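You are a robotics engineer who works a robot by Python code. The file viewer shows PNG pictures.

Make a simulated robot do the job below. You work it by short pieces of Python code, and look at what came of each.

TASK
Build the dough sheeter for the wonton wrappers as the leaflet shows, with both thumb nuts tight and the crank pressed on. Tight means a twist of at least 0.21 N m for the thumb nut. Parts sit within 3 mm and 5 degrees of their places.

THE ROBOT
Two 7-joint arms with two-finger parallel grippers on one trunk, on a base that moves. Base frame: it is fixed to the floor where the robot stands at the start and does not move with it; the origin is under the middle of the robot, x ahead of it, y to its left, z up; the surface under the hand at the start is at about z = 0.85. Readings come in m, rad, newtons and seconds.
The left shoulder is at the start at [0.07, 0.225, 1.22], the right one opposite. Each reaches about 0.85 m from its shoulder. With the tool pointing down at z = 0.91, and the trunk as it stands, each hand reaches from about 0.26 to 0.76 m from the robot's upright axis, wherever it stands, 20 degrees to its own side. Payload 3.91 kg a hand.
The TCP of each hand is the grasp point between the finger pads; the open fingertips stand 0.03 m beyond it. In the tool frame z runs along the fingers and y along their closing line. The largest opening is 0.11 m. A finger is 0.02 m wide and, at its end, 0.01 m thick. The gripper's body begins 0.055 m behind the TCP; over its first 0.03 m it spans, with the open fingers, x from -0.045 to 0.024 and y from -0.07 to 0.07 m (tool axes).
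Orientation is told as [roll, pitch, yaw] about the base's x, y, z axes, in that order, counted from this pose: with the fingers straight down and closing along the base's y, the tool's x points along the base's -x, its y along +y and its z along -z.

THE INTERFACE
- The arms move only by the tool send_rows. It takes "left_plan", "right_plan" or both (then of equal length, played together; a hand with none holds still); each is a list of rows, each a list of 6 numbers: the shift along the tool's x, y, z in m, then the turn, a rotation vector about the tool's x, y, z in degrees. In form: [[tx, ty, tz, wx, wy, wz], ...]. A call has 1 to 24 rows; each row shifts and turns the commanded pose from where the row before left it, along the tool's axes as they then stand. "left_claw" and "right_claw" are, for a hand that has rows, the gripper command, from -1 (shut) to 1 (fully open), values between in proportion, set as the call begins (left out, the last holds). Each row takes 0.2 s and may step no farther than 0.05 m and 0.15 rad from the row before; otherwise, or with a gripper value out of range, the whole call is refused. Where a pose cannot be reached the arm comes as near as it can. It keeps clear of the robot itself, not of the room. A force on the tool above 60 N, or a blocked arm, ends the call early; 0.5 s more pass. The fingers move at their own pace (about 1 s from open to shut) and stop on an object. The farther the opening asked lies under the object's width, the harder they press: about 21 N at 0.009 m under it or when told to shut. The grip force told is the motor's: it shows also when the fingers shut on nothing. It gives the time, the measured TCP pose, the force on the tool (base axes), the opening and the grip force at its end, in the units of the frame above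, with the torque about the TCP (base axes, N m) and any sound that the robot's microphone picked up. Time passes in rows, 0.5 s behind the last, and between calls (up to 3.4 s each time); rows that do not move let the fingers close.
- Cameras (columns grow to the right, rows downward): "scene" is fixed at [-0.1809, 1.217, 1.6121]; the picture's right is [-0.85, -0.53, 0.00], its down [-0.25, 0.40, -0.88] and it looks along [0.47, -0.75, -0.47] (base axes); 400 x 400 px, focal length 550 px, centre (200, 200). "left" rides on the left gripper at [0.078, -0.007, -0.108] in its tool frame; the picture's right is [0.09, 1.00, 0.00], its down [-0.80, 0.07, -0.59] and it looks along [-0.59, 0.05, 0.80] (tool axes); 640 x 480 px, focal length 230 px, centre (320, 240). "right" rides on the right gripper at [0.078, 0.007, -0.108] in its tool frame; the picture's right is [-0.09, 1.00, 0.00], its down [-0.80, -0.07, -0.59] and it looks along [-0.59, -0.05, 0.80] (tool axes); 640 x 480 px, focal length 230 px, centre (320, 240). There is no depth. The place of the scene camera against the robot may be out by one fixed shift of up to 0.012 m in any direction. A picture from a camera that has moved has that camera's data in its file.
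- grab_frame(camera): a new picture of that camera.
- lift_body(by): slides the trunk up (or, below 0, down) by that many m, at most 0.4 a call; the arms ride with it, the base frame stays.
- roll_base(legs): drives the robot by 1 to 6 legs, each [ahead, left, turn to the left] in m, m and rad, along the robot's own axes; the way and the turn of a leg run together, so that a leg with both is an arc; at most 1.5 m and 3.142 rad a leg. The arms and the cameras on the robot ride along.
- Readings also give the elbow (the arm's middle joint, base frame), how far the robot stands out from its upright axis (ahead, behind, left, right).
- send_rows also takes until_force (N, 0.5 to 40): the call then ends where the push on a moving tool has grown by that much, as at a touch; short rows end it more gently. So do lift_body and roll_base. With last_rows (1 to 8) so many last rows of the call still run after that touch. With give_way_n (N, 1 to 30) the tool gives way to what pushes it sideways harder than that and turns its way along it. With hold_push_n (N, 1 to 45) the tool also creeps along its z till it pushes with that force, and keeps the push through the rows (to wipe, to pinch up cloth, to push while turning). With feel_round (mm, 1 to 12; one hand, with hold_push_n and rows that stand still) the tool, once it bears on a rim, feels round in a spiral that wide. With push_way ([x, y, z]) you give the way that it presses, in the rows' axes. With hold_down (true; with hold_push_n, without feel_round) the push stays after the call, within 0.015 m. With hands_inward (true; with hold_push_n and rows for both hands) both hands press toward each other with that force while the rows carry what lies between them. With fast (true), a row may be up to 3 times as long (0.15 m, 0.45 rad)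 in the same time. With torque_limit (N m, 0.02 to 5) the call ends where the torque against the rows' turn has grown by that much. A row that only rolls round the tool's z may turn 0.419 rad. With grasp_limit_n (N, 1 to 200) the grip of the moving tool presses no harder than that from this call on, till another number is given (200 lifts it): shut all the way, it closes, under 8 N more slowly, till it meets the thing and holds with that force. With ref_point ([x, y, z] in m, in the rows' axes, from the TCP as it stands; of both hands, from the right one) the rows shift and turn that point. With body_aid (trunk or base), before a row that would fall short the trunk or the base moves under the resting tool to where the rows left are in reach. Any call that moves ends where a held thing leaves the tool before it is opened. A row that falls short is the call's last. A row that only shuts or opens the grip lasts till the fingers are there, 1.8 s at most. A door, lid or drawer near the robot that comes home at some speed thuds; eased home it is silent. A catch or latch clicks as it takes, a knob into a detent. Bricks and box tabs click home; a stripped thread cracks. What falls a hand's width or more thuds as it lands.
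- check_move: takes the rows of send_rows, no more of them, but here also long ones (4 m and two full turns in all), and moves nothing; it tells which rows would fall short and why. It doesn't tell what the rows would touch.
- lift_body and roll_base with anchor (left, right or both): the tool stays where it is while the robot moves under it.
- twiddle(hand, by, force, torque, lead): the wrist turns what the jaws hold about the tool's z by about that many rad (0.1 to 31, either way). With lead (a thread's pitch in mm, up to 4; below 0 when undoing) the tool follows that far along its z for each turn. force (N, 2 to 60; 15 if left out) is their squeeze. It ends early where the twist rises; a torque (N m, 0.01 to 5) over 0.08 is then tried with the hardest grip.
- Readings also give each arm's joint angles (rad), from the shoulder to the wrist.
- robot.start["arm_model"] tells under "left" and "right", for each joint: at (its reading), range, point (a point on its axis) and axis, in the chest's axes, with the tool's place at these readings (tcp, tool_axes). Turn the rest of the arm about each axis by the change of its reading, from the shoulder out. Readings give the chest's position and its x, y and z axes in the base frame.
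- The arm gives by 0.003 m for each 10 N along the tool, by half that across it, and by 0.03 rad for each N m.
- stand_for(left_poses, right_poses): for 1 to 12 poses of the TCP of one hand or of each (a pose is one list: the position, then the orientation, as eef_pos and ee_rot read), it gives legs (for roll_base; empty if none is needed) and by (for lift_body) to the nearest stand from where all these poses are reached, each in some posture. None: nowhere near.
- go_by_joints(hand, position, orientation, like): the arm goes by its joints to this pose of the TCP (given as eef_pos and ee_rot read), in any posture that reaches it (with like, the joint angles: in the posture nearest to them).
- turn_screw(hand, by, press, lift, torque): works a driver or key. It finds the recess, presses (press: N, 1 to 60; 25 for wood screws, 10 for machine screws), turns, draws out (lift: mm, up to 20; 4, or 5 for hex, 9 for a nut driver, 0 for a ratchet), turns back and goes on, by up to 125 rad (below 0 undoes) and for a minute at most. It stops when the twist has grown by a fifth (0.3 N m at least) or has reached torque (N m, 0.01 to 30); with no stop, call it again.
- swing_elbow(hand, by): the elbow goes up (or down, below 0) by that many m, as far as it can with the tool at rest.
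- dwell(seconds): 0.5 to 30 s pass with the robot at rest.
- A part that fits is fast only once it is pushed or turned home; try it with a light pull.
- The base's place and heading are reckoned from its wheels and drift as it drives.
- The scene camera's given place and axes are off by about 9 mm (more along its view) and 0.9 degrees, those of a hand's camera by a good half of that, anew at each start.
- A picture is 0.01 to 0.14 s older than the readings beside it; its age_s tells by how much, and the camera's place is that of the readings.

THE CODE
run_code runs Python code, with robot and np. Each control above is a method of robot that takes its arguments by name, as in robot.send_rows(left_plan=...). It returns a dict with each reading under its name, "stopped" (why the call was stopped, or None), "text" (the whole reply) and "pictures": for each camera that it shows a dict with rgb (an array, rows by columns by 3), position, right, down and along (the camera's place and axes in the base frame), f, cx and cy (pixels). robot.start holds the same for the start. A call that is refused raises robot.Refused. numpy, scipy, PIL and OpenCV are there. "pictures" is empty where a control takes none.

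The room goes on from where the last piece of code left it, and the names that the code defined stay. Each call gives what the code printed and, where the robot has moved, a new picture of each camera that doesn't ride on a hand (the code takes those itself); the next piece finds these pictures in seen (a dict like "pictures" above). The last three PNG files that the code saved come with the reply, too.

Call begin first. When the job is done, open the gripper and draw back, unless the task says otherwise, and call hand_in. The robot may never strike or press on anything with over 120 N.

Request:
begin()

```text
The code runs in /workdir/runs/start0.
time: 0.0
left_eef_pos: [0.54, 0.2768, 1.2158]
left_ee_rot: [-0.003, -0.006, 0.0]
left_force: [-1.2, -0.4, -0.2]
left_wrist_torque: [0.0, -0.01, -0.01]
left_grip_width: 0.1099
left_grip_force: 0.0
left_joint angles: [2.573, 0.377, -2.553, 1.295, -1.463, 0.974, 2.068]
left_elbow: [0.2364, 0.3248, 1.4503]
right_eef_pos: [0.5075, -0.1175, 1.1583]
right_ee_rot: [0.0, -0.001, -0.001]
right_force: [-1.1, -0.8, 0.3]
right_wrist_torque: [0.04, 0.02, -0.03]
right_grip_width: 0.1099
right_grip_force: 0.0
right_joint angles: [2.351, 0.36, -2.058, 1.518, -1.461, 0.723, 2.587]
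right_elbow: [0.2757, -0.3131, 1.4144]
trunk travel left (down, up): [-0.715, 0.225]
robot x, y, heading: [0.0015, -0.0026, -0.001]
stands out: [0.589, 0.265, 0.404, 0.391]
chest position: [0.0055, 0.0008, 1.2202]
chest axes: [[1.0, 0.0, -0.0044], [0.0, 1.0, -0.0005], [0.0044, 0.0005, 1.0]]
at 0 s; pictures: scene
```

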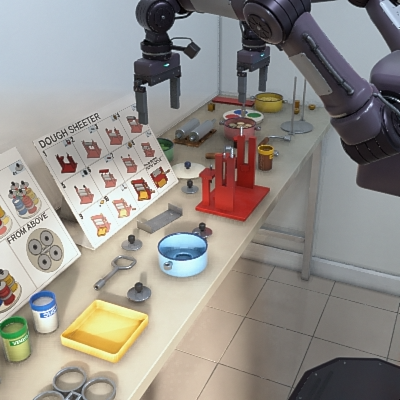

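```python
from PIL import Image
import json
def save(p,name,scale=1):
    im=Image.fromarray(np.asarray(p['rgb']).astype(np.uint8))
    if scale!=1: im=im.resize((int(im.width*scale),int(im.height*scale)),Image.LANCZOS)
    im.save(name)
print(robot.start.keys())
print(robot.start['arm_model'])
for c in ['left','right']:
    r=robot.grab_frame(camera=c)
    print(r.keys()); print(r['text'])
    p=r['pictures'][c]
    print({k:v for k,v in p.items() if k!='rgb'})
    save(p,c+'.png',1.5)
save(robot.start['pictures']['scene'],'scene.png',2.5)
```

```text
dict_keys(['stopped', 'text', 'time', 'left_eef_pos', 'left_ee_rot', 'left_force', 'left_wrist_torque', 'left_grip_width', 'left_grip_force', 'left_joint angles', 'left_elbow', 'right_eef_pos', 'right_ee_rot', 'right_force', 'right_wrist_torque', 'right_grip_width', 'right_grip_force', 'right_joint angles', 'right_elbow', 'trunk travel left (down, up)', 'robot x, y, heading', 'stands out', 'chest position', 'chest axes', 'pictures', 'arm_model'])
{'left': {'at': [2.57331, 0.37769, -2.55324, 1.29573, -1.46224, 0.97407, 2.06856], 'range': [[-1.15192, 2.96706], [-0.40143, 2.56563], [-2.56563, 2.56563], [0.03491, 2.51327], [-1.46608, 1.46608], [-2.00713, 2.00713], [-3.00197, 3.00197]], 'point': [[0.0646, 0.1544, 0.0006], [0.0646, 0.2244, 0.0006], [0.1093, 0.2576, 0.0713], [0.2299, 0.3246, 0.2309], [0.4963, 0.2216, 0.2337], [0.5265, 0.276, 0.1919], [0.5273, 0.276, 0.1369]], 'axis': [[0.0, -1.0, -0.0005], [-0.8452, -0.0003, 0.5344], [-0.4968, -0.3685, -0.7858], [0.3051, 0.7735, -0.5556], [-0.2575, -0.4947, -0.8301], [-0.8784, 0.4778, -0.0123], [-0.0132, 0.0013, 0.9999]], 'slides': [False, False, False, False, False, False, False], 'tcp': [0.529, 0.2758, 0.002], 'tool_axes': [[-0.9999, 0.0002, -0.0132], [0.0003, 1.0, -0.0013], [0.0132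, -0.0013, -0.9999]]}, 'right': {'at': [2.35043, 0.35971, -2.05722, 1.51774, -1.46154, 0.72187, 2.58693], 'range': [[-1.15192, 2.96706], [-0.40143, 2.56563], [-2.56563, 2.56563], [0.03491, 2.51327], [-1.46608, 1.46608], [-2.00713, 2.00713], [-3.00197, 3.00197]], 'point': [[0.0646, -0.1556, 0.0004], [0.0646, -0.2256, 0.0004], [0.1242, -0.2573, 0.0599], [0.2744, -0.3147, 0.1964], [0.4537, -0.0925, 0.1882], [0.4964, -0.1184, 0.1322], [0.4969, -0.1184, 0.0772]], 'axis': [[0.0, -1.0, -0.0005], [0.7062, 0.0003, -0.708], [0.6627, -0.3523, 0.6609], [-0.5078, 0.4372, 0.7423], [0.6326, -0.3957, 0.6658], [0.5259, 0.8505, 0.0058], [0.0088, 0.0015, -1.0]], 'slides': [False, False, False, False, False, False, False], 'tcp': [0.498, -0.1182, -0.0578], 'tool_axes': [[-1.0, -0.0008, -0.0088], [-0.0009, 1.0, 0.0015], [0.0088, 0.0015, -1.0]]}}
dict_keys(['stopped', 'text', 'taken', 'pictures'])
taken
{'position': array([0.4613, 0.2705, 1.3236]), 'right': array([-0.0886,  0.996 , -0.0039]), 'down': array([0.7976, 0.0733, 0.5988]), 'along': array([ 0.5967,  0.05  , -0.8009]), 'f': 230.2, 'cx': 320.0, 'cy': 240.0, 'age_s': 0.031}
dict_keys(['stopped', 'text', 'taken', 'pictures'])
taken
{'position': array([ 0.4316, -0.1106,  1.2661]), 'right': array([0.0864, 0.9963, 0.    ]), 'down': array([ 0.8023, -0.0696,  0.5929]), 'along': array([ 0.5907, -0.0512, -0.8053]), 'f': 230.2, 'cx': 320.0, 'cy': 240.0, 'age_s': 0.031}
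at 0 s; pictures: left.png, right.png, scene.png
```

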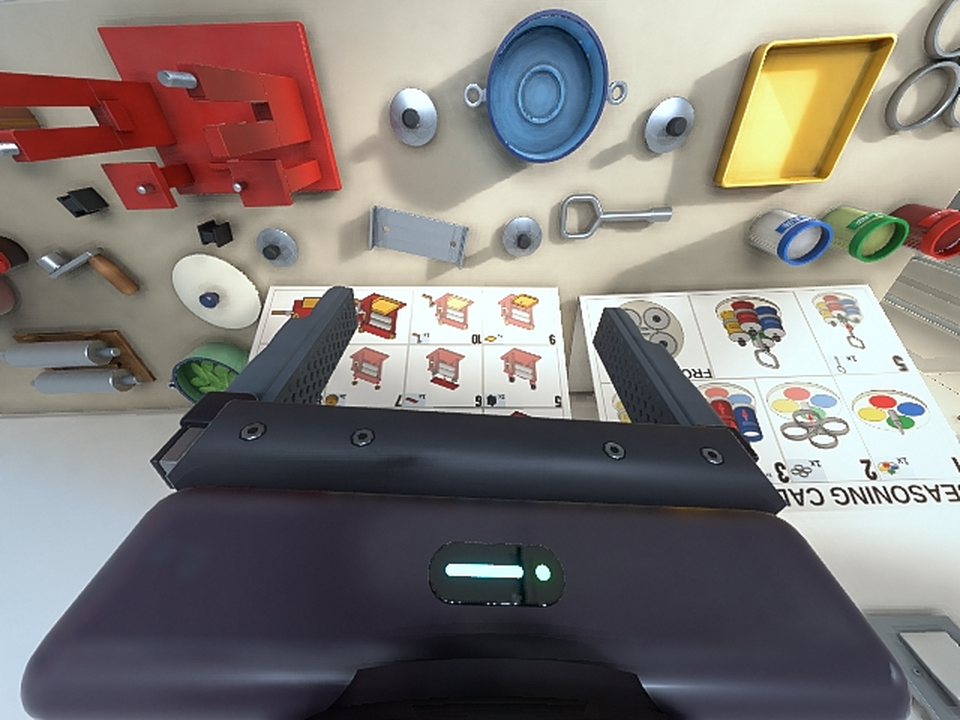

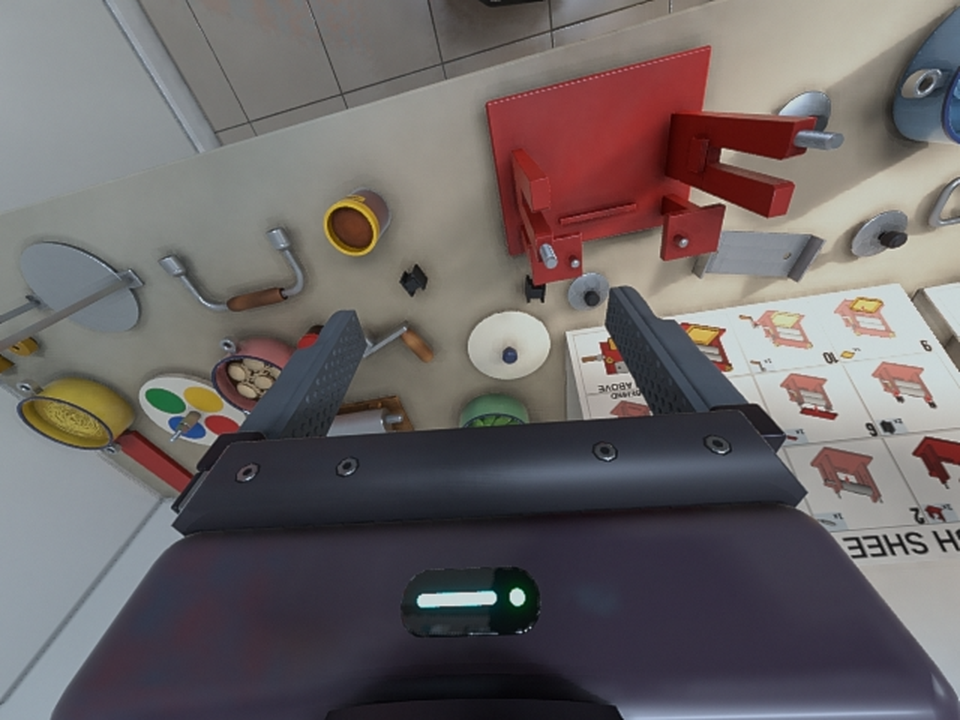

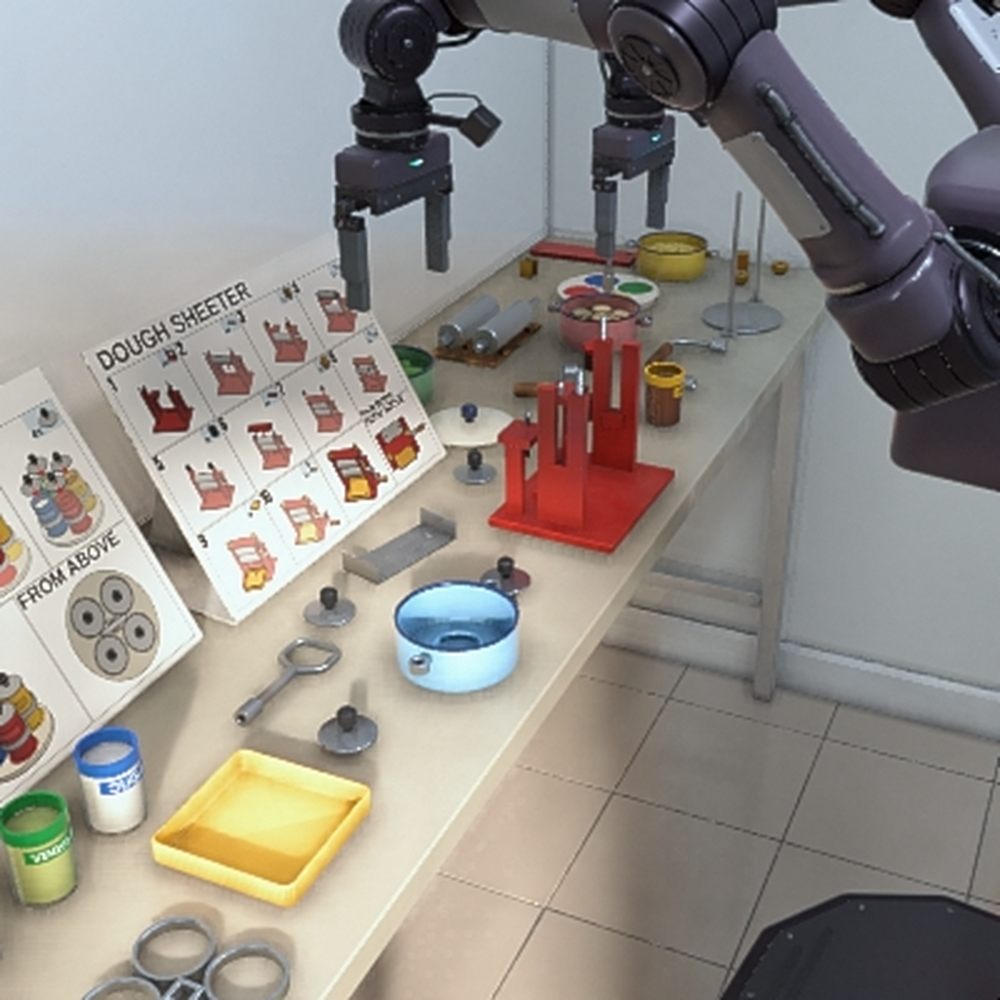

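```python
from scipy.spatial.transform import Rotation as Rot
import cv2, time
np.set_printoptions(precision=4,suppress=True,linewidth=160)
R0=np.diag([-1.,1,-1])
S={'last':robot.start}
def rpy2R(r): return Rot.from_euler('xyz',r).as_matrix()@R0
def R2rpy(R): return Rot.from_matrix(R@R0.T).as_euler('xyz')
def upd(r):
    if 'left_eef_pos' in r: S['last']=r
    return r
def pose(h):
    r=S['last']; return np.array(r[h+'_eef_pos'],float), rpy2R(r[h+'_ee_rot'])
def ray(p,u,v):
    d=np.array(p['along'])+np.array(p['right'])*(u-p['cx'])/p['f']+np.array(p['down'])*(v-p['cy'])/p['f']
    return np.array(p['position'],float), d/np.linalg.norm(d)
def onz(p,u,v,z=0.85):
    o,d=ray(p,u,v); return o+d*(z-o[2])/d[2]
def proj(p,X):
    X=np.asarray(X,float)-np.array(p['position']); z=X@np.array(p['along'])
    return np.stack([p['cx']+p['f']*(X@np.array(p['right']))/z, p['cy']+p['f']*(X@np.array(p['down']))/z],-1)
def tri(obs):
    A=np.zeros((3,3));b=np.zeros(3)
    for p,u,v in obs:
        o,d=ray(p,u,v);M=np.eye(3)-np.outer(d,d);A+=M;b+=M@o
    X=np.linalg.solve(A,b)
    return X,[np.round(proj(p,X)-[u,v],1).tolist() for p,u,v in obs]
PICS={}
def grab(c,name=None):
    p=robot.grab_frame(camera=c)['pictures'][c]
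    if name: PICS[name]=p
    return p
L0=grab('left','L0');R0p=grab('right','R0');SC=robot.start['pictures']['scene']
print(onz(L0,270/1.5,287/1.5),onz(L0,560/1.5,287/1.5),onz(SC,235/2.5,622/2.5),onz(SC,445/2.5,455/2.5))
for n,(u,v) in dict(frame=(600,150),crank=(415,345),b1=(413,280),b2=(535,290),rollers=(370,415),bar=(160,460),yel=(25,345),edge1=(215,148),edge2=(740,0)).items():
    print(n,onz(R0p,u/1.5,v/1.5))
for n,(u,v) in dict(tray=(800,110),scr=(418,235),edge=(0,415)).items():
    print(n,onz(L0,u/1.5,v/1.5))
for n,(u,v) in dict(bar=(580,252),nut1=(528,268),nut2=(742,270),nut3=(780,267),rol=(490,335),edge=(330,995),edge2=(830,310),corner=(545,240)).items():
    print(n,onz(SC,u/2.5,v/2.5))
```

```text
[ 0.708  -0.0219  0.85  ] [0.6692 0.4058 0.85  ] [0.6677 0.3758 0.85  ] [ 0.7036 -0.0522  0.85  ]
frame [0.479  0.0098 0.85  ]
crank [ 0.7018 -0.2286  0.85  ]
b1 [ 0.6029 -0.2114  0.85  ]
b2 [ 0.6302 -0.0559  0.85  ]
rollers [ 0.8361 -0.3328  0.85  ]
bar [ 0.9195 -0.7638  0.85  ]
yel [ 0.6529 -0.792   0.85  ]
edge1 [ 0.4429 -0.3857  0.85  ]
edge2 [0.3788 0.1149 0.85  ]
tray [0.4372 0.6224 0.85  ]
scr [0.6121 0.1981 0.85  ]
edge [ 1.0342 -0.6244  0.85  ]
bar [ 0.961  -0.8539  0.85  ]
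nut1 [ 0.9933 -0.7292  0.85  ]
nut2 [ 0.6779 -0.9161  0.85  ]
nut3 [ 0.629 -0.966  0.85 ]
rol [ 0.8782 -0.4288  0.85  ]
edge [0.2877 0.6998 0.85  ]
edge2 [ 0.4807 -0.8088  0.85  ]
corner [ 1.0493 -0.881   0.85  ]
at 0 s; pictures: none, as the robot has not moved
```

```python
def rows_to(p0,Ra,p1,Rb,step=0.04,ang=0.12,nmin=1):
    d=p1-p0; rv=Rot.from_matrix(Ra.T@Rb).as_rotvec()
    n=int(max(nmin,np.ceil(np.linalg.norm(d)/step),np.ceil(np.linalg.norm(rv)/ang)))
    rows=[];Rc=Ra.copy();dR=Rot.from_rotvec(rv/n).as_matrix()
    for i in range(n):
        rows.append(list(map(float,np.r_[Rc.T@d/n,np.degrees(rv/n)])));Rc=Rc@dR
    return rows
def brief(r,h=None):
    for hh in ([h] if h else ['left','right']):
        print(hh,'pos',np.array(r[hh+'_eef_pos']),'rpy',np.round(np.degrees(r[hh+'_ee_rot']),1),'F',r[hh+'_force'],'T',r[hh+'_wrist_torque'],'w',r[hh+'_grip_width'],'gf',r[hh+'_grip_force'])
    if r.get('stopped'): print('STOPPED:',r['stopped'])
    for l in r['text'].split('\n'):
        if 'sound' in l.lower() or 'short' in l.lower() or 'heard' in l.lower(): print('  >>',l)
def send(h,rows,claw=None,**kw):
    a={h+'_plan':rows}
    if claw is not None: a[h+'_claw']=claw
    return upd(robot.send_rows(**a,**kw))
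def goto(h,p,R=None,claw=None,step=0.04,ang=0.12,quiet=False,**kw):
    p0,Ra=pose(h)
    if R is None: R=Ra
    rows=rows_to(p0,Ra,np.array(p,float),R,step,ang)
    for i in range(0,len(rows),24):
        r=send(h,rows[i:i+24],claw,**kw)
        if r['stopped']: break
    if not quiet: brief(r,h)
    return r
def chk(h,p,R=None):
    p0,Ra=pose(h)
    if R is None: R=Ra
    d=np.array(p)-p0
    rows=[list(map(float,np.r_[Ra.T@d,np.degrees(Rot.from_matrix(Ra.T@R).as_rotvec())]))]
    r=robot.check_move(**{h+'_plan':rows}); print(r['text']); return r
def RD(r,p,y): return rpy2R(np.radians([r,p,y]))
A=np.array([0.6677,0.3758,0.85]);B=np.array([0.7036,-0.0522,0.85]);e=(B-A)/np.linalg.norm(B-A)
o,d=ray(SC,82/2.5,350/2.5); t=((A-o)@e)/(d@e); TL=o+t*d; print(TL,TL-A)
chk('left',[0.60,0.17,1.10],RD(0,-50,5))
```

```text
[0.8196 0.3885 1.1158] [0.1519 0.0127 0.2658]
every row is in reach
at 0 s; pictures: scene
```

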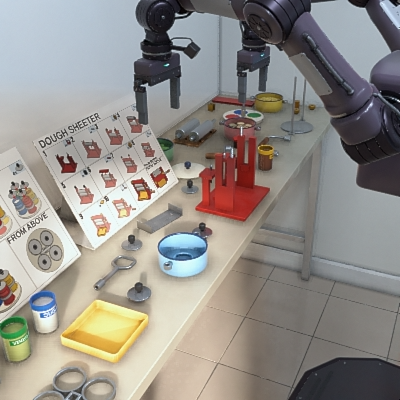

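```python
goto('left',[0.63,0.19,1.14],RD(0,-48,5))
def up(p,name,scale=2,box=None):
    im=Image.fromarray(np.asarray(p['rgb']).astype(np.uint8))
    if box: im=im.crop(box)
    im=im.resize((int(im.width*scale),int(im.height*scale)),Image.LANCZOS).rotate(180)
    im.save(name)
p=grab('left','leaf1'); up(p,'a.png',2)
```

```text
left pos [0.6284 0.1902 1.1408] rpy [  0.  -48.    4.9] F [-0.3, 0.2, -0.8] T [-0.01, 0.01, -0.01] w 0.1099 gf 0.0
at 2 s; pictures: scene, a.png
```

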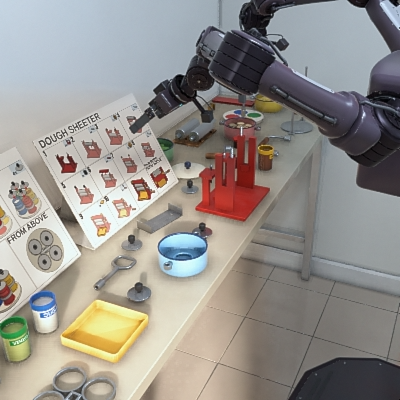

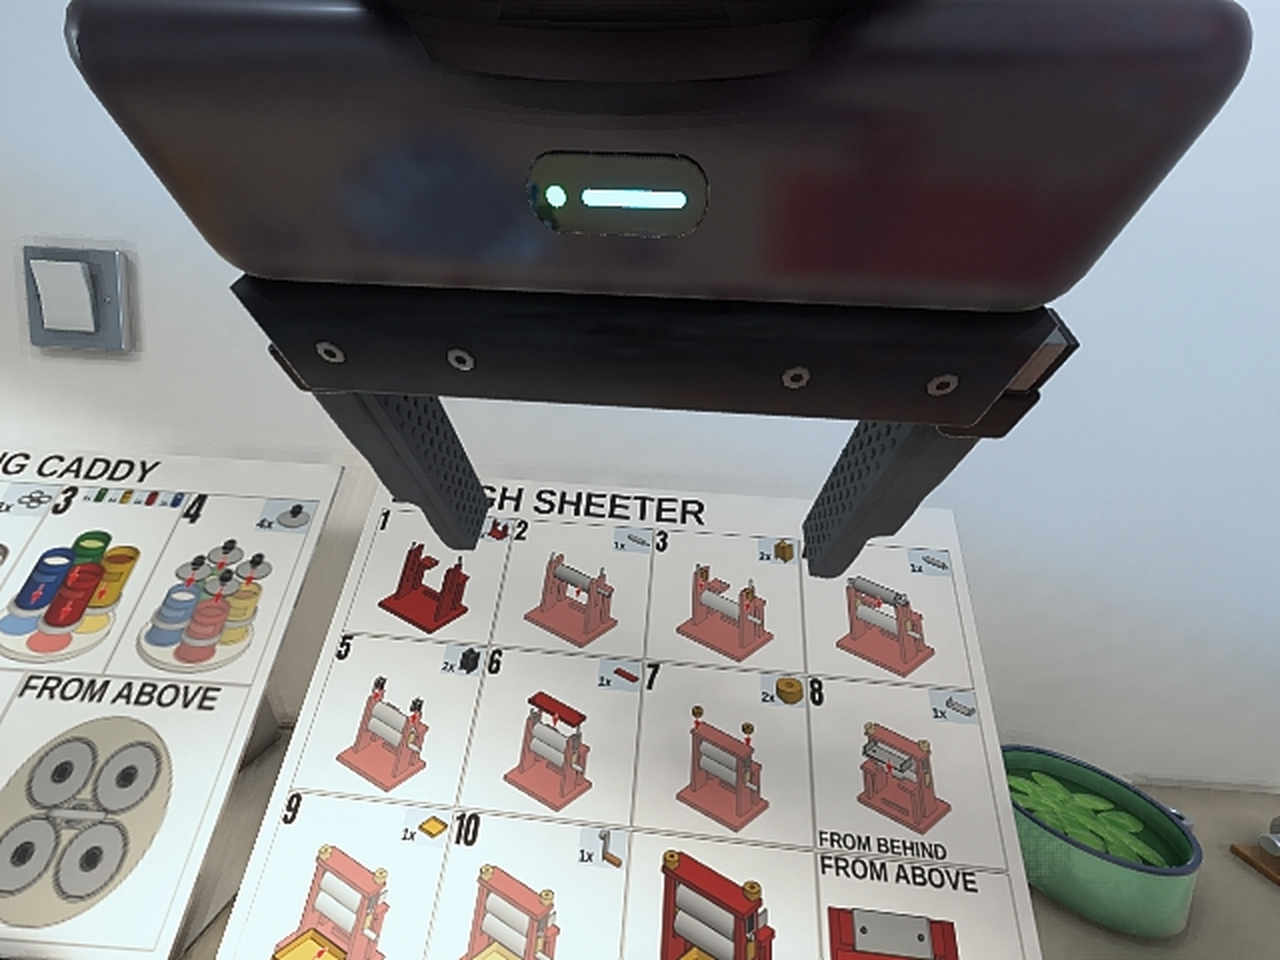

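```python
uu=(TL-A)/np.linalg.norm(TL-A); nn=np.cross(e,uu); print(e,uu,nn)
print((np.array([640,480])-proj(p,[A,B,TL,TL+B-A]))*2)
def rect(p,O,ex,ey,w,h,ppm):
    # image whose top-left is O, right=ex, down=ey
    W,H=int(w*ppm),int(h*ppm)
    xs,ys=np.meshgrid(np.arange(W)/ppm,np.arange(H)/ppm)
    X=O+xs[...,None]*ex+ys[...,None]*ey
    uv=proj(p,X.reshape(-1,3)).reshape(H,W,2).astype(np.float32)
    return cv2.remap(np.asarray(p['rgb']).astype(np.uint8),uv[...,0]-0.5,uv[...,1]-0.5,cv2.INTER_CUBIC)
def leafview(s,t,dist,pitch=-45):
    # TCP placed dist from the leaflet point (s along, t up) along tool z
    R=RD(0,pitch,5); c=A+e*s+uu*t
    return c-R[:,2]*dist,R
for s,t in [(0.12,0.24),(0.31,0.24),(0.12,0.15),(0.31,0.15),(0.12,0.06),(0.31,0.06)]:
    q,R=leafview(s,t,0.075,-40); print(q, q+R@np.array([0.078,0,-0.108]))
```

```text
[ 0.0836 -0.9965  0.    ] [0.4958 0.0416 0.8675] [-0.8644 -0.0725  0.4975]
[[ 244.0674 1031.8782]
 [1166.917  1166.6972]
 [ 419.6595  472.0211]
 [1003.9266  514.1544]]
[0.7487 0.262  1.1156] [0.62   0.2507 1.1482]
[0.7646 0.0727 1.1156] [0.6359 0.0614 1.1482]
[0.7041 0.2583 1.0376] [0.5754 0.247  1.0702]
[0.7199 0.0689 1.0376] [0.5913 0.0577 1.0702]
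[0.6595 0.2545 0.9595] [0.5308 0.2433 0.9921]
[0.6753 0.0652 0.9595] [0.5467 0.0539 0.9921]
at 2 s; pictures: none, as the robot has not moved
```

```python
outs=[]
for i,(s,t) in enumerate([(0.10,0.235),(0.29,0.235)]):
    q,R=leafview(s,t,0.08,-35); goto('left',q,R)
    p=grab('left','leafc%d'%i)
    im=rect(p,A+e*(s-0.13)+uu*0.30,e,-uu,0.26,0.21,4500)
    Image.fromarray(im).save('r%d.png'%i)
```

```text
left pos [0.7462 0.2834 1.12  ] rpy [ -0.1 -34.8   4.9] F [-0.5, -0.1, 0.4] T [0.01, 0.0, -0.04] w 0.1099 gf 0.0
left pos [0.7637 0.0903 1.1202] rpy [  0.4 -35.1   4.9] F [0.3, 0.8, -0.6] T [-0.02, -0.03, -0.02] w 0.1099 gf 0.1
at 6 s; pictures: scene, r0.png, r1.png
```

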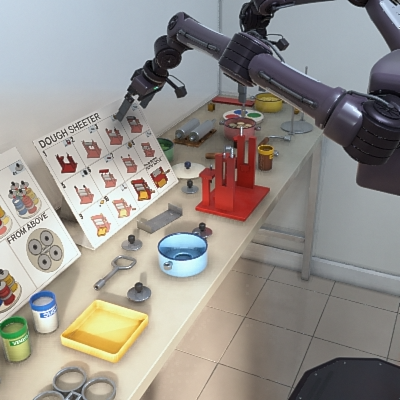

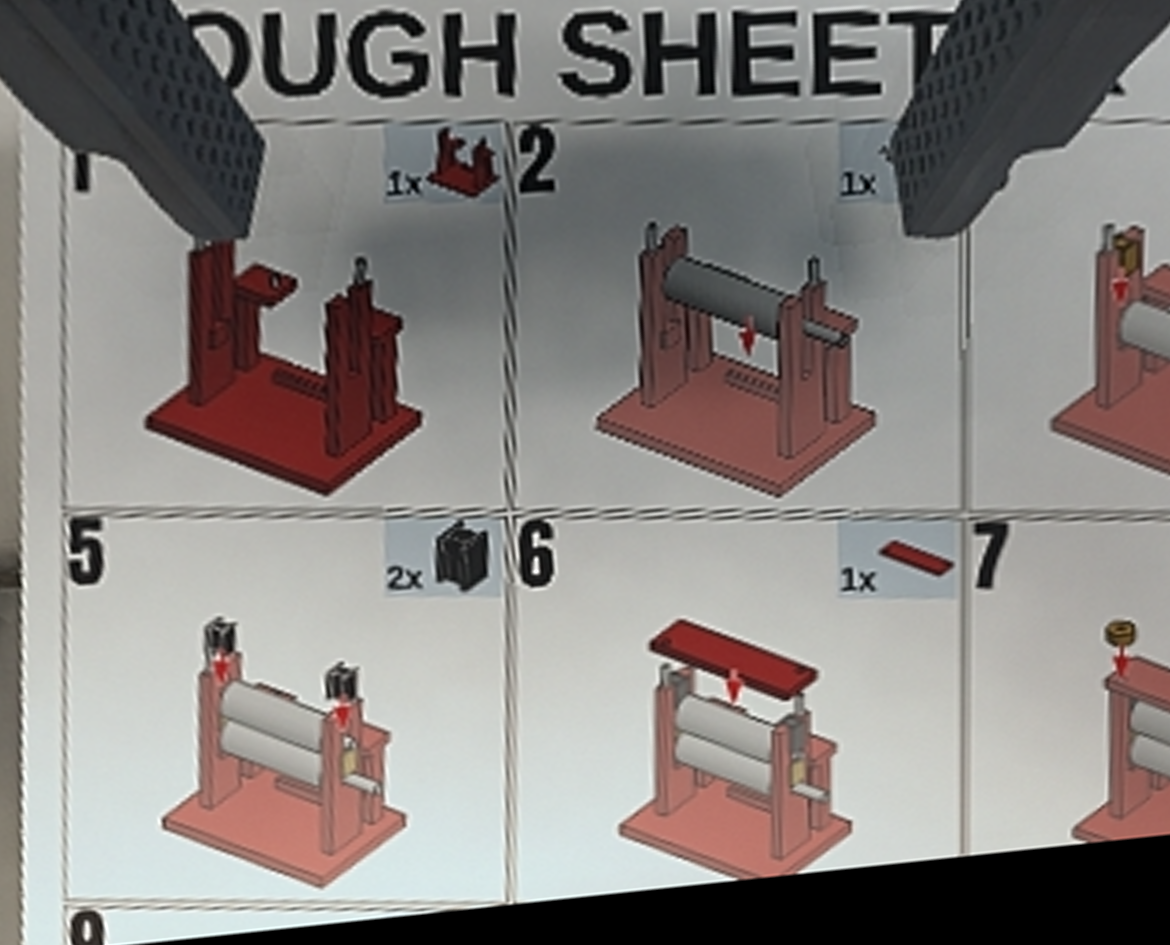

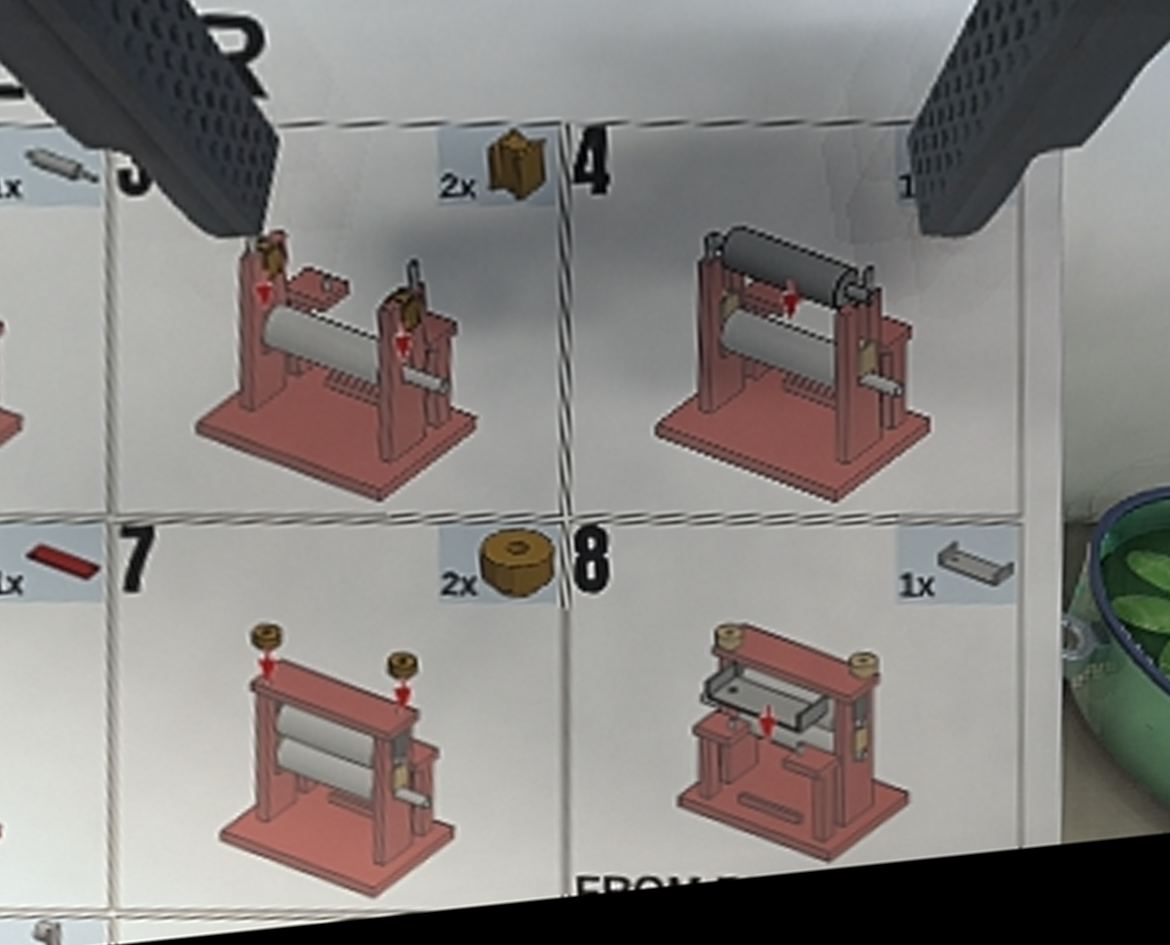

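```python
for i,(s,t) in enumerate([(0.29,0.115),(0.10,0.115)]):
    q,R=leafview(s,t,0.085,-28); print(q,q+R@np.array([0.078,0,-0.108]))
    goto('left',q,R)
    p=grab('left','leafd%d'%i)
    im=rect(p,A+e*(s-0.13)+uu*0.19,e,-uu,0.26,0.2,4800)
    Image.fromarray(im).save('r%d.png'%i)
```

```text
[0.7092 0.0881 1.0248] [0.5901 0.0777 1.0835]
left pos [0.7105 0.0889 1.0228] rpy [ -0.2 -28.4   4.9] F [0.6, 0.3, -0.5] T [0.04, -0.02, -0.01] w 0.1099 gf 0.1
[0.6933 0.2775 1.0248] [0.5742 0.267  1.0835]
left pos [0.6905 0.2777 1.025 ] rpy [  0.1 -27.5   5.2] F [0.7, 0.1, -0.4] T [0.04, 0.02, 0.02] w 0.1099 gf 0.1
at 9 s; pictures: scene, r0.png, r1.png
```

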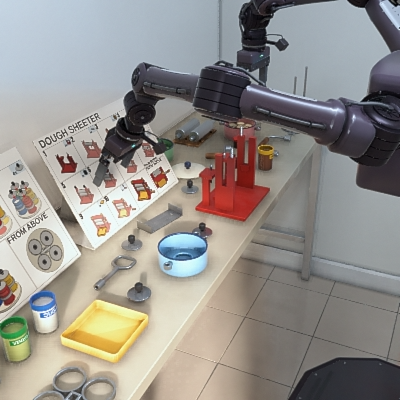

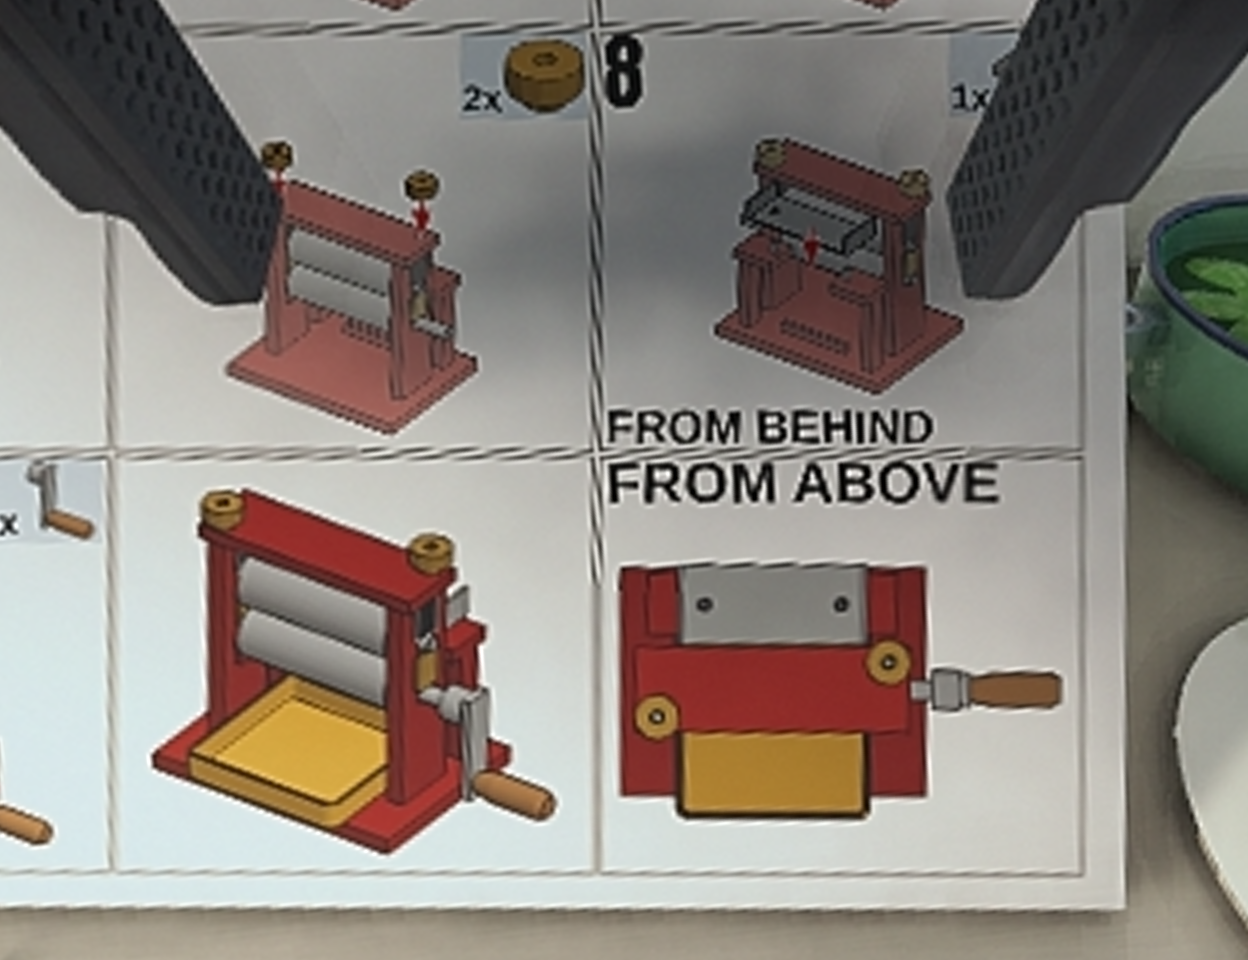

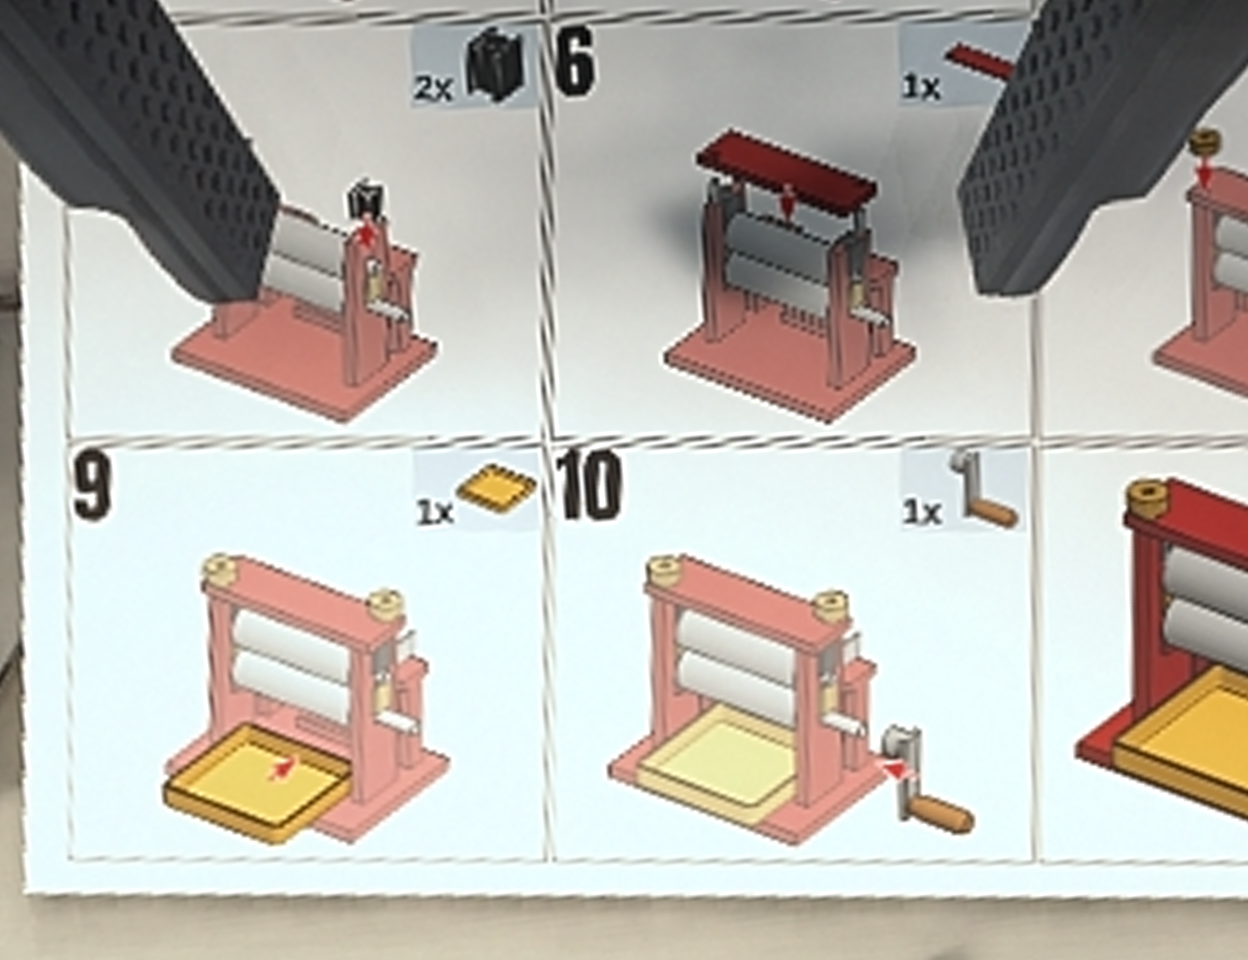

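```python
goto('left',[0.62,0.30,1.15],RD(0,-10,5))
def grab(c,name=None):
    p=robot.grab_frame(camera=c)['pictures'][c]
    if c!='scene':
        p['tp'],p['tR']=pose(c); p['hand']=c
        p['pos0']=np.array(p['position']);p['ax0']=np.stack([p['right'],p['down'],p['along']],1)
    if name: PICS[name]=p
    return p
goto('left',[0.50,0.45,1.15],RD(0,10,5)); p=grab('left','sl1'); up(p,'a.png',2)
goto('right',[0.60,-0.40,1.2],RD(0,0,5)); p=grab('right','sr1'); up(p,'b.png',2)
```

```text
left pos [0.6192 0.2986 1.1489] rpy [  0.1 -10.3   5.2] F [0.7, -0.1, -0.2] T [-0.01, 0.03, -0.02] w 0.1099 gf 0.0
left pos [0.5591 0.3784 1.1501] rpy [-0.2 -0.3  4.7] F [0.1, 0.8, -0.3] T [-0.01, -0.02, 0.02] w 0.1099 gf 0.1
  >> left hand out of reach, approached as far as the arm can: row 3 (row 3: joint 3, 5 at its end (1 is at the shoulder); short by 0.017 m and 0.035 rad)
right pos [ 0.5694 -0.3123  1.1856] rpy [-0.1 -0.9  3.6] F [-0.2, 0.3, 0.3] T [0.0, 0.01, 0.0] w 0.1099 gf 0.1
  >> right hand out of reach, approached as far as the arm can: row 6 (row 6: joint 3, 5 at its end (1 is at the shoulder); short by 0.02 m and 0.017 rad)
at 14 s; pictures: scene, a.png, b.png
```

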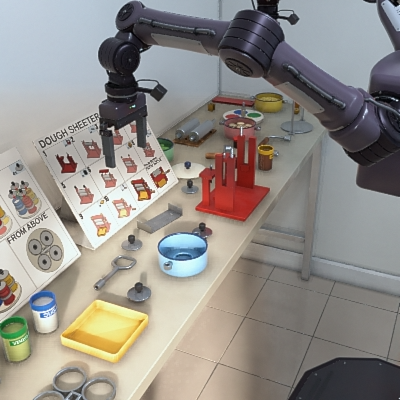

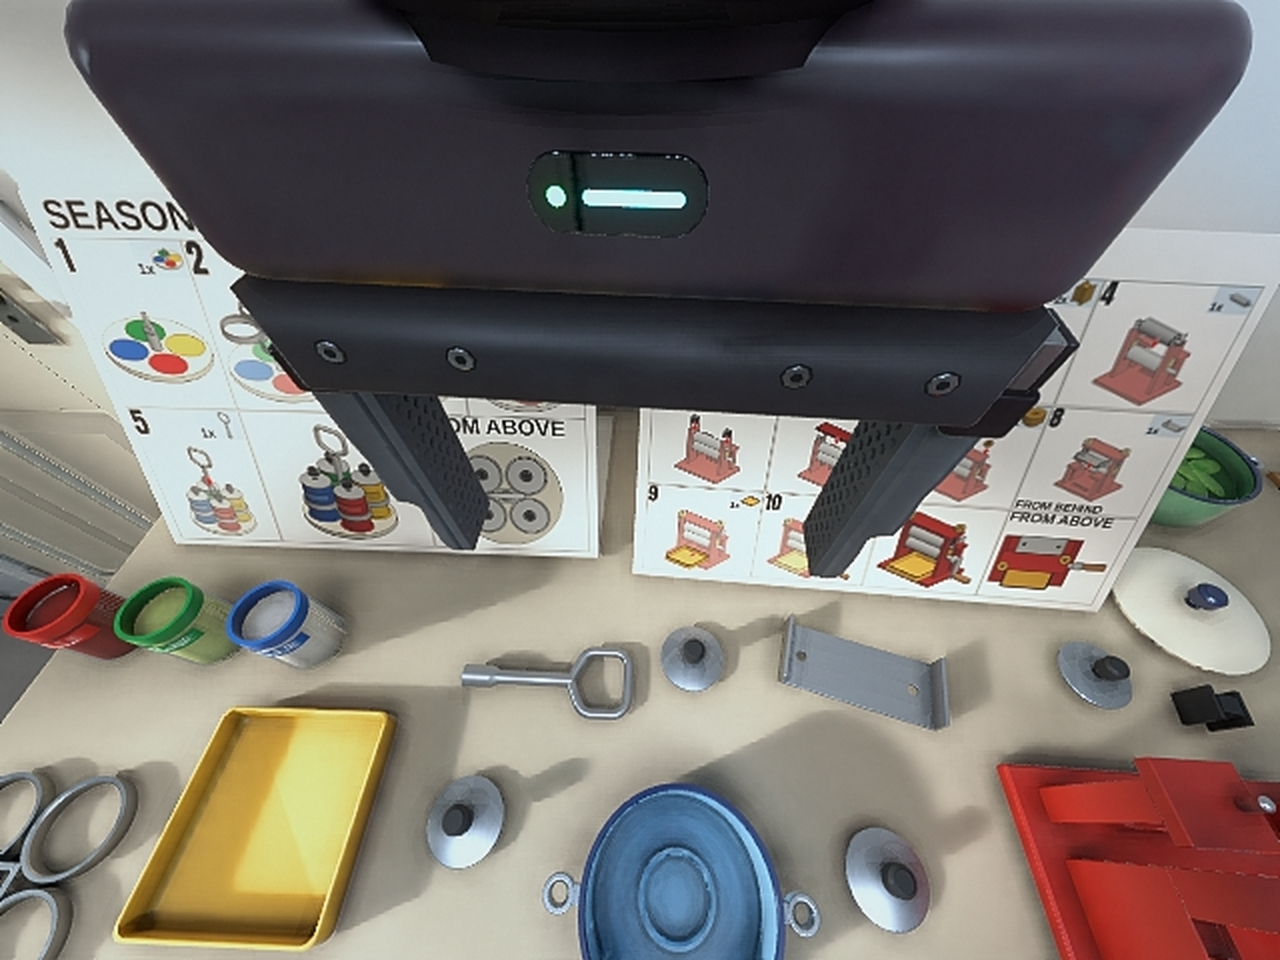

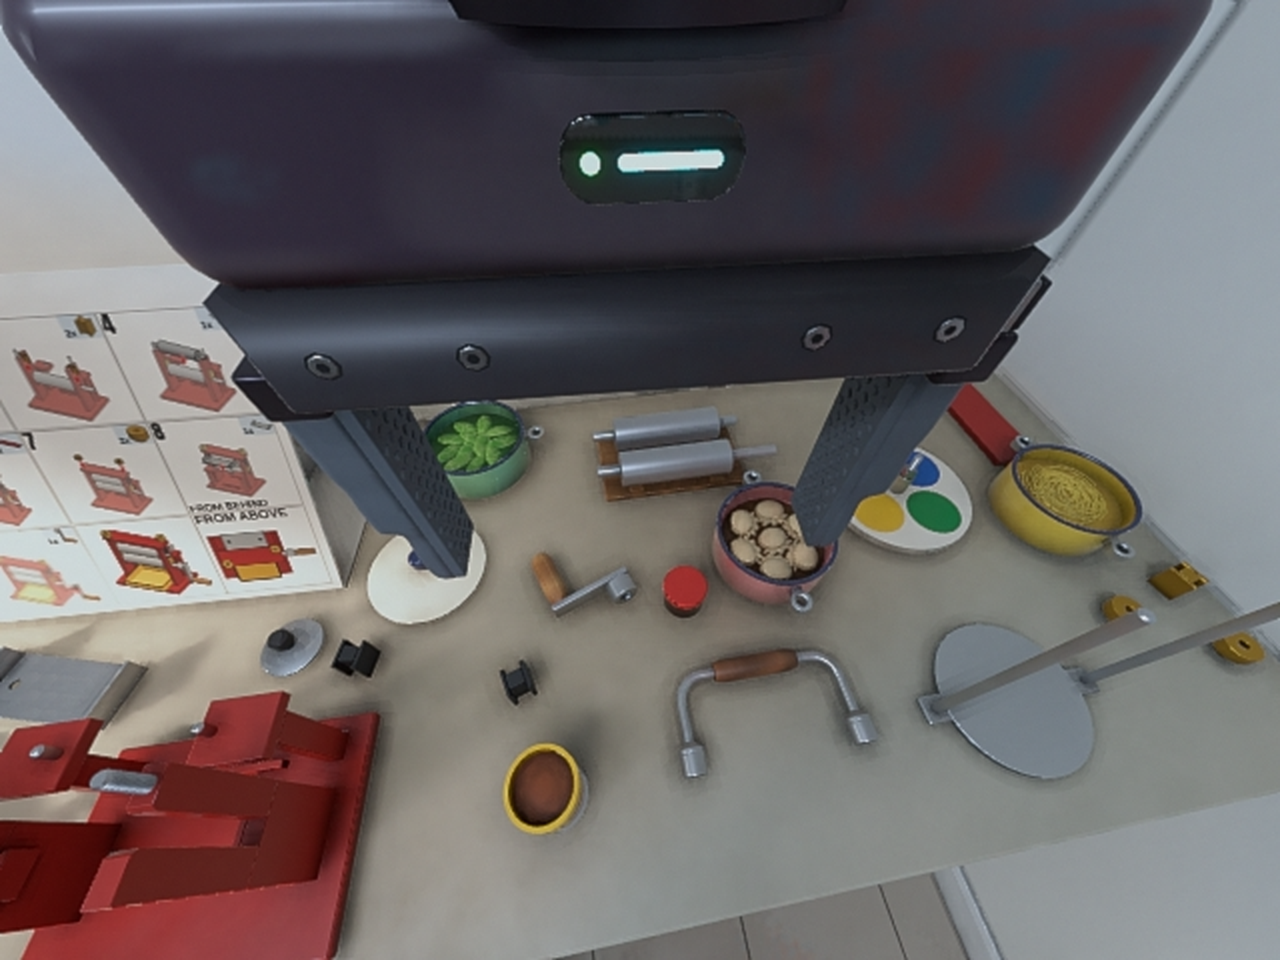

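```python
from scipy.optimize import least_squares
AM=robot.start['arm_model']
def chest():
    r=S['last']; return np.array(r['chest position']),np.array(r['chest axes']).T
def fk_c(h,q,allp=False):
    m=AM[h];R=np.eye(3);t=np.zeros(3);pts=[]
    for i in range(7):
        a=np.array(m['axis'][i]);a=a/np.linalg.norm(a);c=np.array(m['point'][i])
        pts.append(R@c+t)
        Ri=Rot.from_rotvec(a*(q[i]-m['at'][i])).as_matrix()
        t=R@(c-Ri@c)+t;R=R@Ri
    p=R@np.array(m['tcp'])+t;Rt=R@np.array(m['tool_axes']).T
    return (p,Rt,np.array(pts)) if allp else (p,Rt)
def fk(h,q,ch=None):
    c,Rc=ch or chest();p,R,pts=fk_c(h,q,True);return c+Rc@p,Rc@R,c+pts@Rc.T
def ik(h,p,R,q0,ch=None,wm=0.01):
    rg=np.array(AM[h]['range']);mid=rg.mean(1);half=(rg[:,1]-rg[:,0])/2
    ch=ch or chest()
    def f(q):
        pp,RR,_=fk(h,q,ch)
        return np.r_[(pp-p)*10,Rot.from_matrix(RR@R.T).as_rotvec()*3,wm*((q-mid)/half)**3]
    s=least_squares(f,np.clip(q0,rg[:,0]+1e-3,rg[:,1]-1e-3),bounds=(rg[:,0],rg[:,1]),max_nfev=60)
    e=np.linalg.norm(s.fun[:6]);return s.x,e,np.min(np.minimum(s.x-rg[:,0],rg[:,1]-s.x))
def iks(h,p,R,ch=None,n=14,show=True):
    rg=np.array(AM[h]['range']);rs=np.random.RandomState(0);out=[]
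    for k in range(n):
        q0=np.array(S['last'][h+'_joint angles']) if k==0 else rs.uniform(rg[:,0],rg[:,1])
        q,e,m=ik(h,np.array(p),R,q0,ch)
        if e<0.01 and all(np.abs(q-o[0]).max()>0.2 for o in out): out.append((q,m,fk(h,q,ch)[2][3]))
    if show:
        for q,m,el in out: print('  q',np.round(q,2),'margin %.2f'%m,'elbow',np.round(el,3))
    return out
for h in ['left','right']:
    q=S['last'][h+'_joint angles'];print(h,q,fk(h,q)[0],pose(h)[0],S['last'][h+'_elbow'],fk(h,q)[2][3])
print(chest())
t0=time.time()
for dz in [0,0.1,0.2]:
    ch=(chest()[0]+[0,0,dz],chest()[1])
    for p in [(0.52,-0.05,1.05),(0.6,-0.21,0.88)]:
        print(dz,p); iks('right',p,RD(0,0,8),ch)
print(time.time()-t0)
```

```text
left [2.4, 0.581, -2.527, 1.171, -1.482, 0.763, 1.948] [0.5548 0.3773 1.1515] [0.5588 0.3781 1.1501] [0.2568, 0.3812, 1.3969] [0.2564 0.38   1.397 ]
right [2.454, 0.405, -2.569, 1.169, -1.44, 0.918, 1.922] [ 0.565  -0.3119  1.1874] [ 0.5694 -0.3123  1.1856] [0.2622, -0.334, 1.4237] [ 0.2613 -0.3332  1.4241]
(array([0.006 , 0.0006, 1.2183]), array([[ 1.    ,  0.    ,  0.0046],
       [ 0.    ,  1.    ,  0.0004],
       [-0.0046, -0.0004,  1.    ]]))
0 (0.52, -0.05, 1.05)
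  q [ 2.15  0.19 -2.11  1.48 -1.21  0.6   2.68] margin 0.25 elbow [ 0.325 -0.266  1.373]
0 (0.6, -0.21, 0.88)
  q [ 1.66  0.41 -2.06  1.08 -1.2   0.29  2.13] margin 0.27 elbow [ 0.352 -0.329  1.235]
  q [ 0.59  0.03 -0.14  1.29  0.32 -1.89 -0.34] margin 0.12 elbow [ 0.255 -0.23   0.981]
  q [ 0.58 -0.01 -0.04  1.3   0.04 -1.88 -0.14] margin 0.12 elbow [ 0.252 -0.221  0.978]
0.1 (0.52, -0.05, 1.05)
  q [ 1.88  0.22 -2.05  1.46 -1.2   0.35  2.66] margin 0.26 elbow [ 0.356 -0.273  1.4  ]
0.1 (0.6, -0.21, 0.88)
  q [ 1.45  0.31 -2.09  0.87 -1.06  0.25  2.08] margin 0.41 elbow [ 0.358 -0.301  1.273]
  q [ 0.62  0.04  0.07  0.96 -0.82 -1.59  0.6 ] margin 0.42 elbow [ 0.26  -0.238  1.086]
  q [ 0.53 -0.01  0.    1.09 -0.16 -1.63  0.02] margin 0.38 elbow [ 0.241 -0.223  1.07 ]
0.2 (0.52, -0.05, 1.05)
  q [ 1.58  0.22 -1.96  1.31 -1.2   0.11  2.55] margin 0.27 elbow [ 0.368 -0.271  1.415]
  q [ 0.4  -0.08 -0.47  1.47  0.35 -1.89 -0.01] margin 0.12 elbow [ 0.204 -0.19   1.151]
0.2 (0.6, -0.21, 0.88)
  q [ 1.18  0.05 -2.32  0.35 -0.86  0.49  2.07] margin 0.25 elbow [ 0.343 -0.225  1.291]
  q [ 0.71  0.11 -0.21  0.56 -0.61 -1.18  0.52] margin 0.51 elbow [ 0.28  -0.253  1.205]
  q [ 0.63  0.05 -0.09  0.66 -0.32 -1.28  0.21] margin 0.45 elbow [ 0.264 -0.238  1.189]
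9.516098499298096
at 14 s; pictures: none, as the robot has not moved
```

```python
r=upd(robot.lift_body(by=0.12)); brief(r)
r=goto('left',[0.50,0.42,1.2],RD(0,0,5))
r=goto('right',[0.55,-0.12,1.16],RD(0,0,8))
print(r['text'])
```

```text
left pos [0.5591 0.3765 1.2684] rpy [-0.3 -0.1  4.6] F [-0.5, 1.1, -0.2] T [0.0, -0.01, 0.0] w 0.1099 gf 0.0
right pos [ 0.5708 -0.3116  1.3044] rpy [-0.1 -0.6  3.6] F [-0.3, -0.3, 0.2] T [0.01, 0.01, -0.02] w 0.1099 gf 0.0
left pos [0.4982 0.4224 1.1994] rpy [-0.1  0.   5.2] F [0.2, -0.2, 0.9] T [-0.01, -0.03, -0.03] w 0.1099 gf 0.0
right pos [ 0.5494 -0.1202  1.1607] rpy [0.3 0.1 8. ] F [0.0, 0.2, -0.3] T [-0.01, 0.0, -0.05] w 0.1099 gf 0.0
time: 20.8
left_eef_pos: [0.4983, 0.4222, 1.1996]
left_ee_rot: [-0.002, 0.0, 0.09]
left_force: [0.0, 0.1, -0.9]
left_wrist_torque: [0.01, 0.02, 0.03]
left_grip_width: 0.1099
left_grip_force: 0.1
left_joint angles: [2.496, 0.894, -2.567, 1.508, -1.405, 0.534, 2.046]
left_elbow: [0.2022, 0.4503, 1.4872]
right_eef_pos: [0.5494, -0.1202, 1.1607]
right_ee_rot: [0.006, 0.001, 0.14]
right_force: [0.0, 0.2, -0.3]
right_wrist_torque: [-0.01, 0.0, -0.05]
right_grip_width: 0.1099
right_grip_force: 0.0
right_joint angles: [2.161, 0.318, -2.21, 1.477, -1.187, 0.595, 2.527]
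right_elbow: [0.3181, -0.3029, 1.4926]
right joints allow a turn about the tool's z of: [0.524, -5.76]
trunk travel left (down, up): [-0.835, 0.105]
robot x, y, heading: [0.0015, -0.0026, -0.001]
stands out: [0.601, 0.265, 0.529, 0.381]
chest position: [0.0067, 0.0014, 1.3388]
chest axes: [[1.0, 0.0, -0.0044], [0.0, 1.0, -0.0011], [0.0044, 0.0011, 1.0]]
at 21 s; pictures: scene
```

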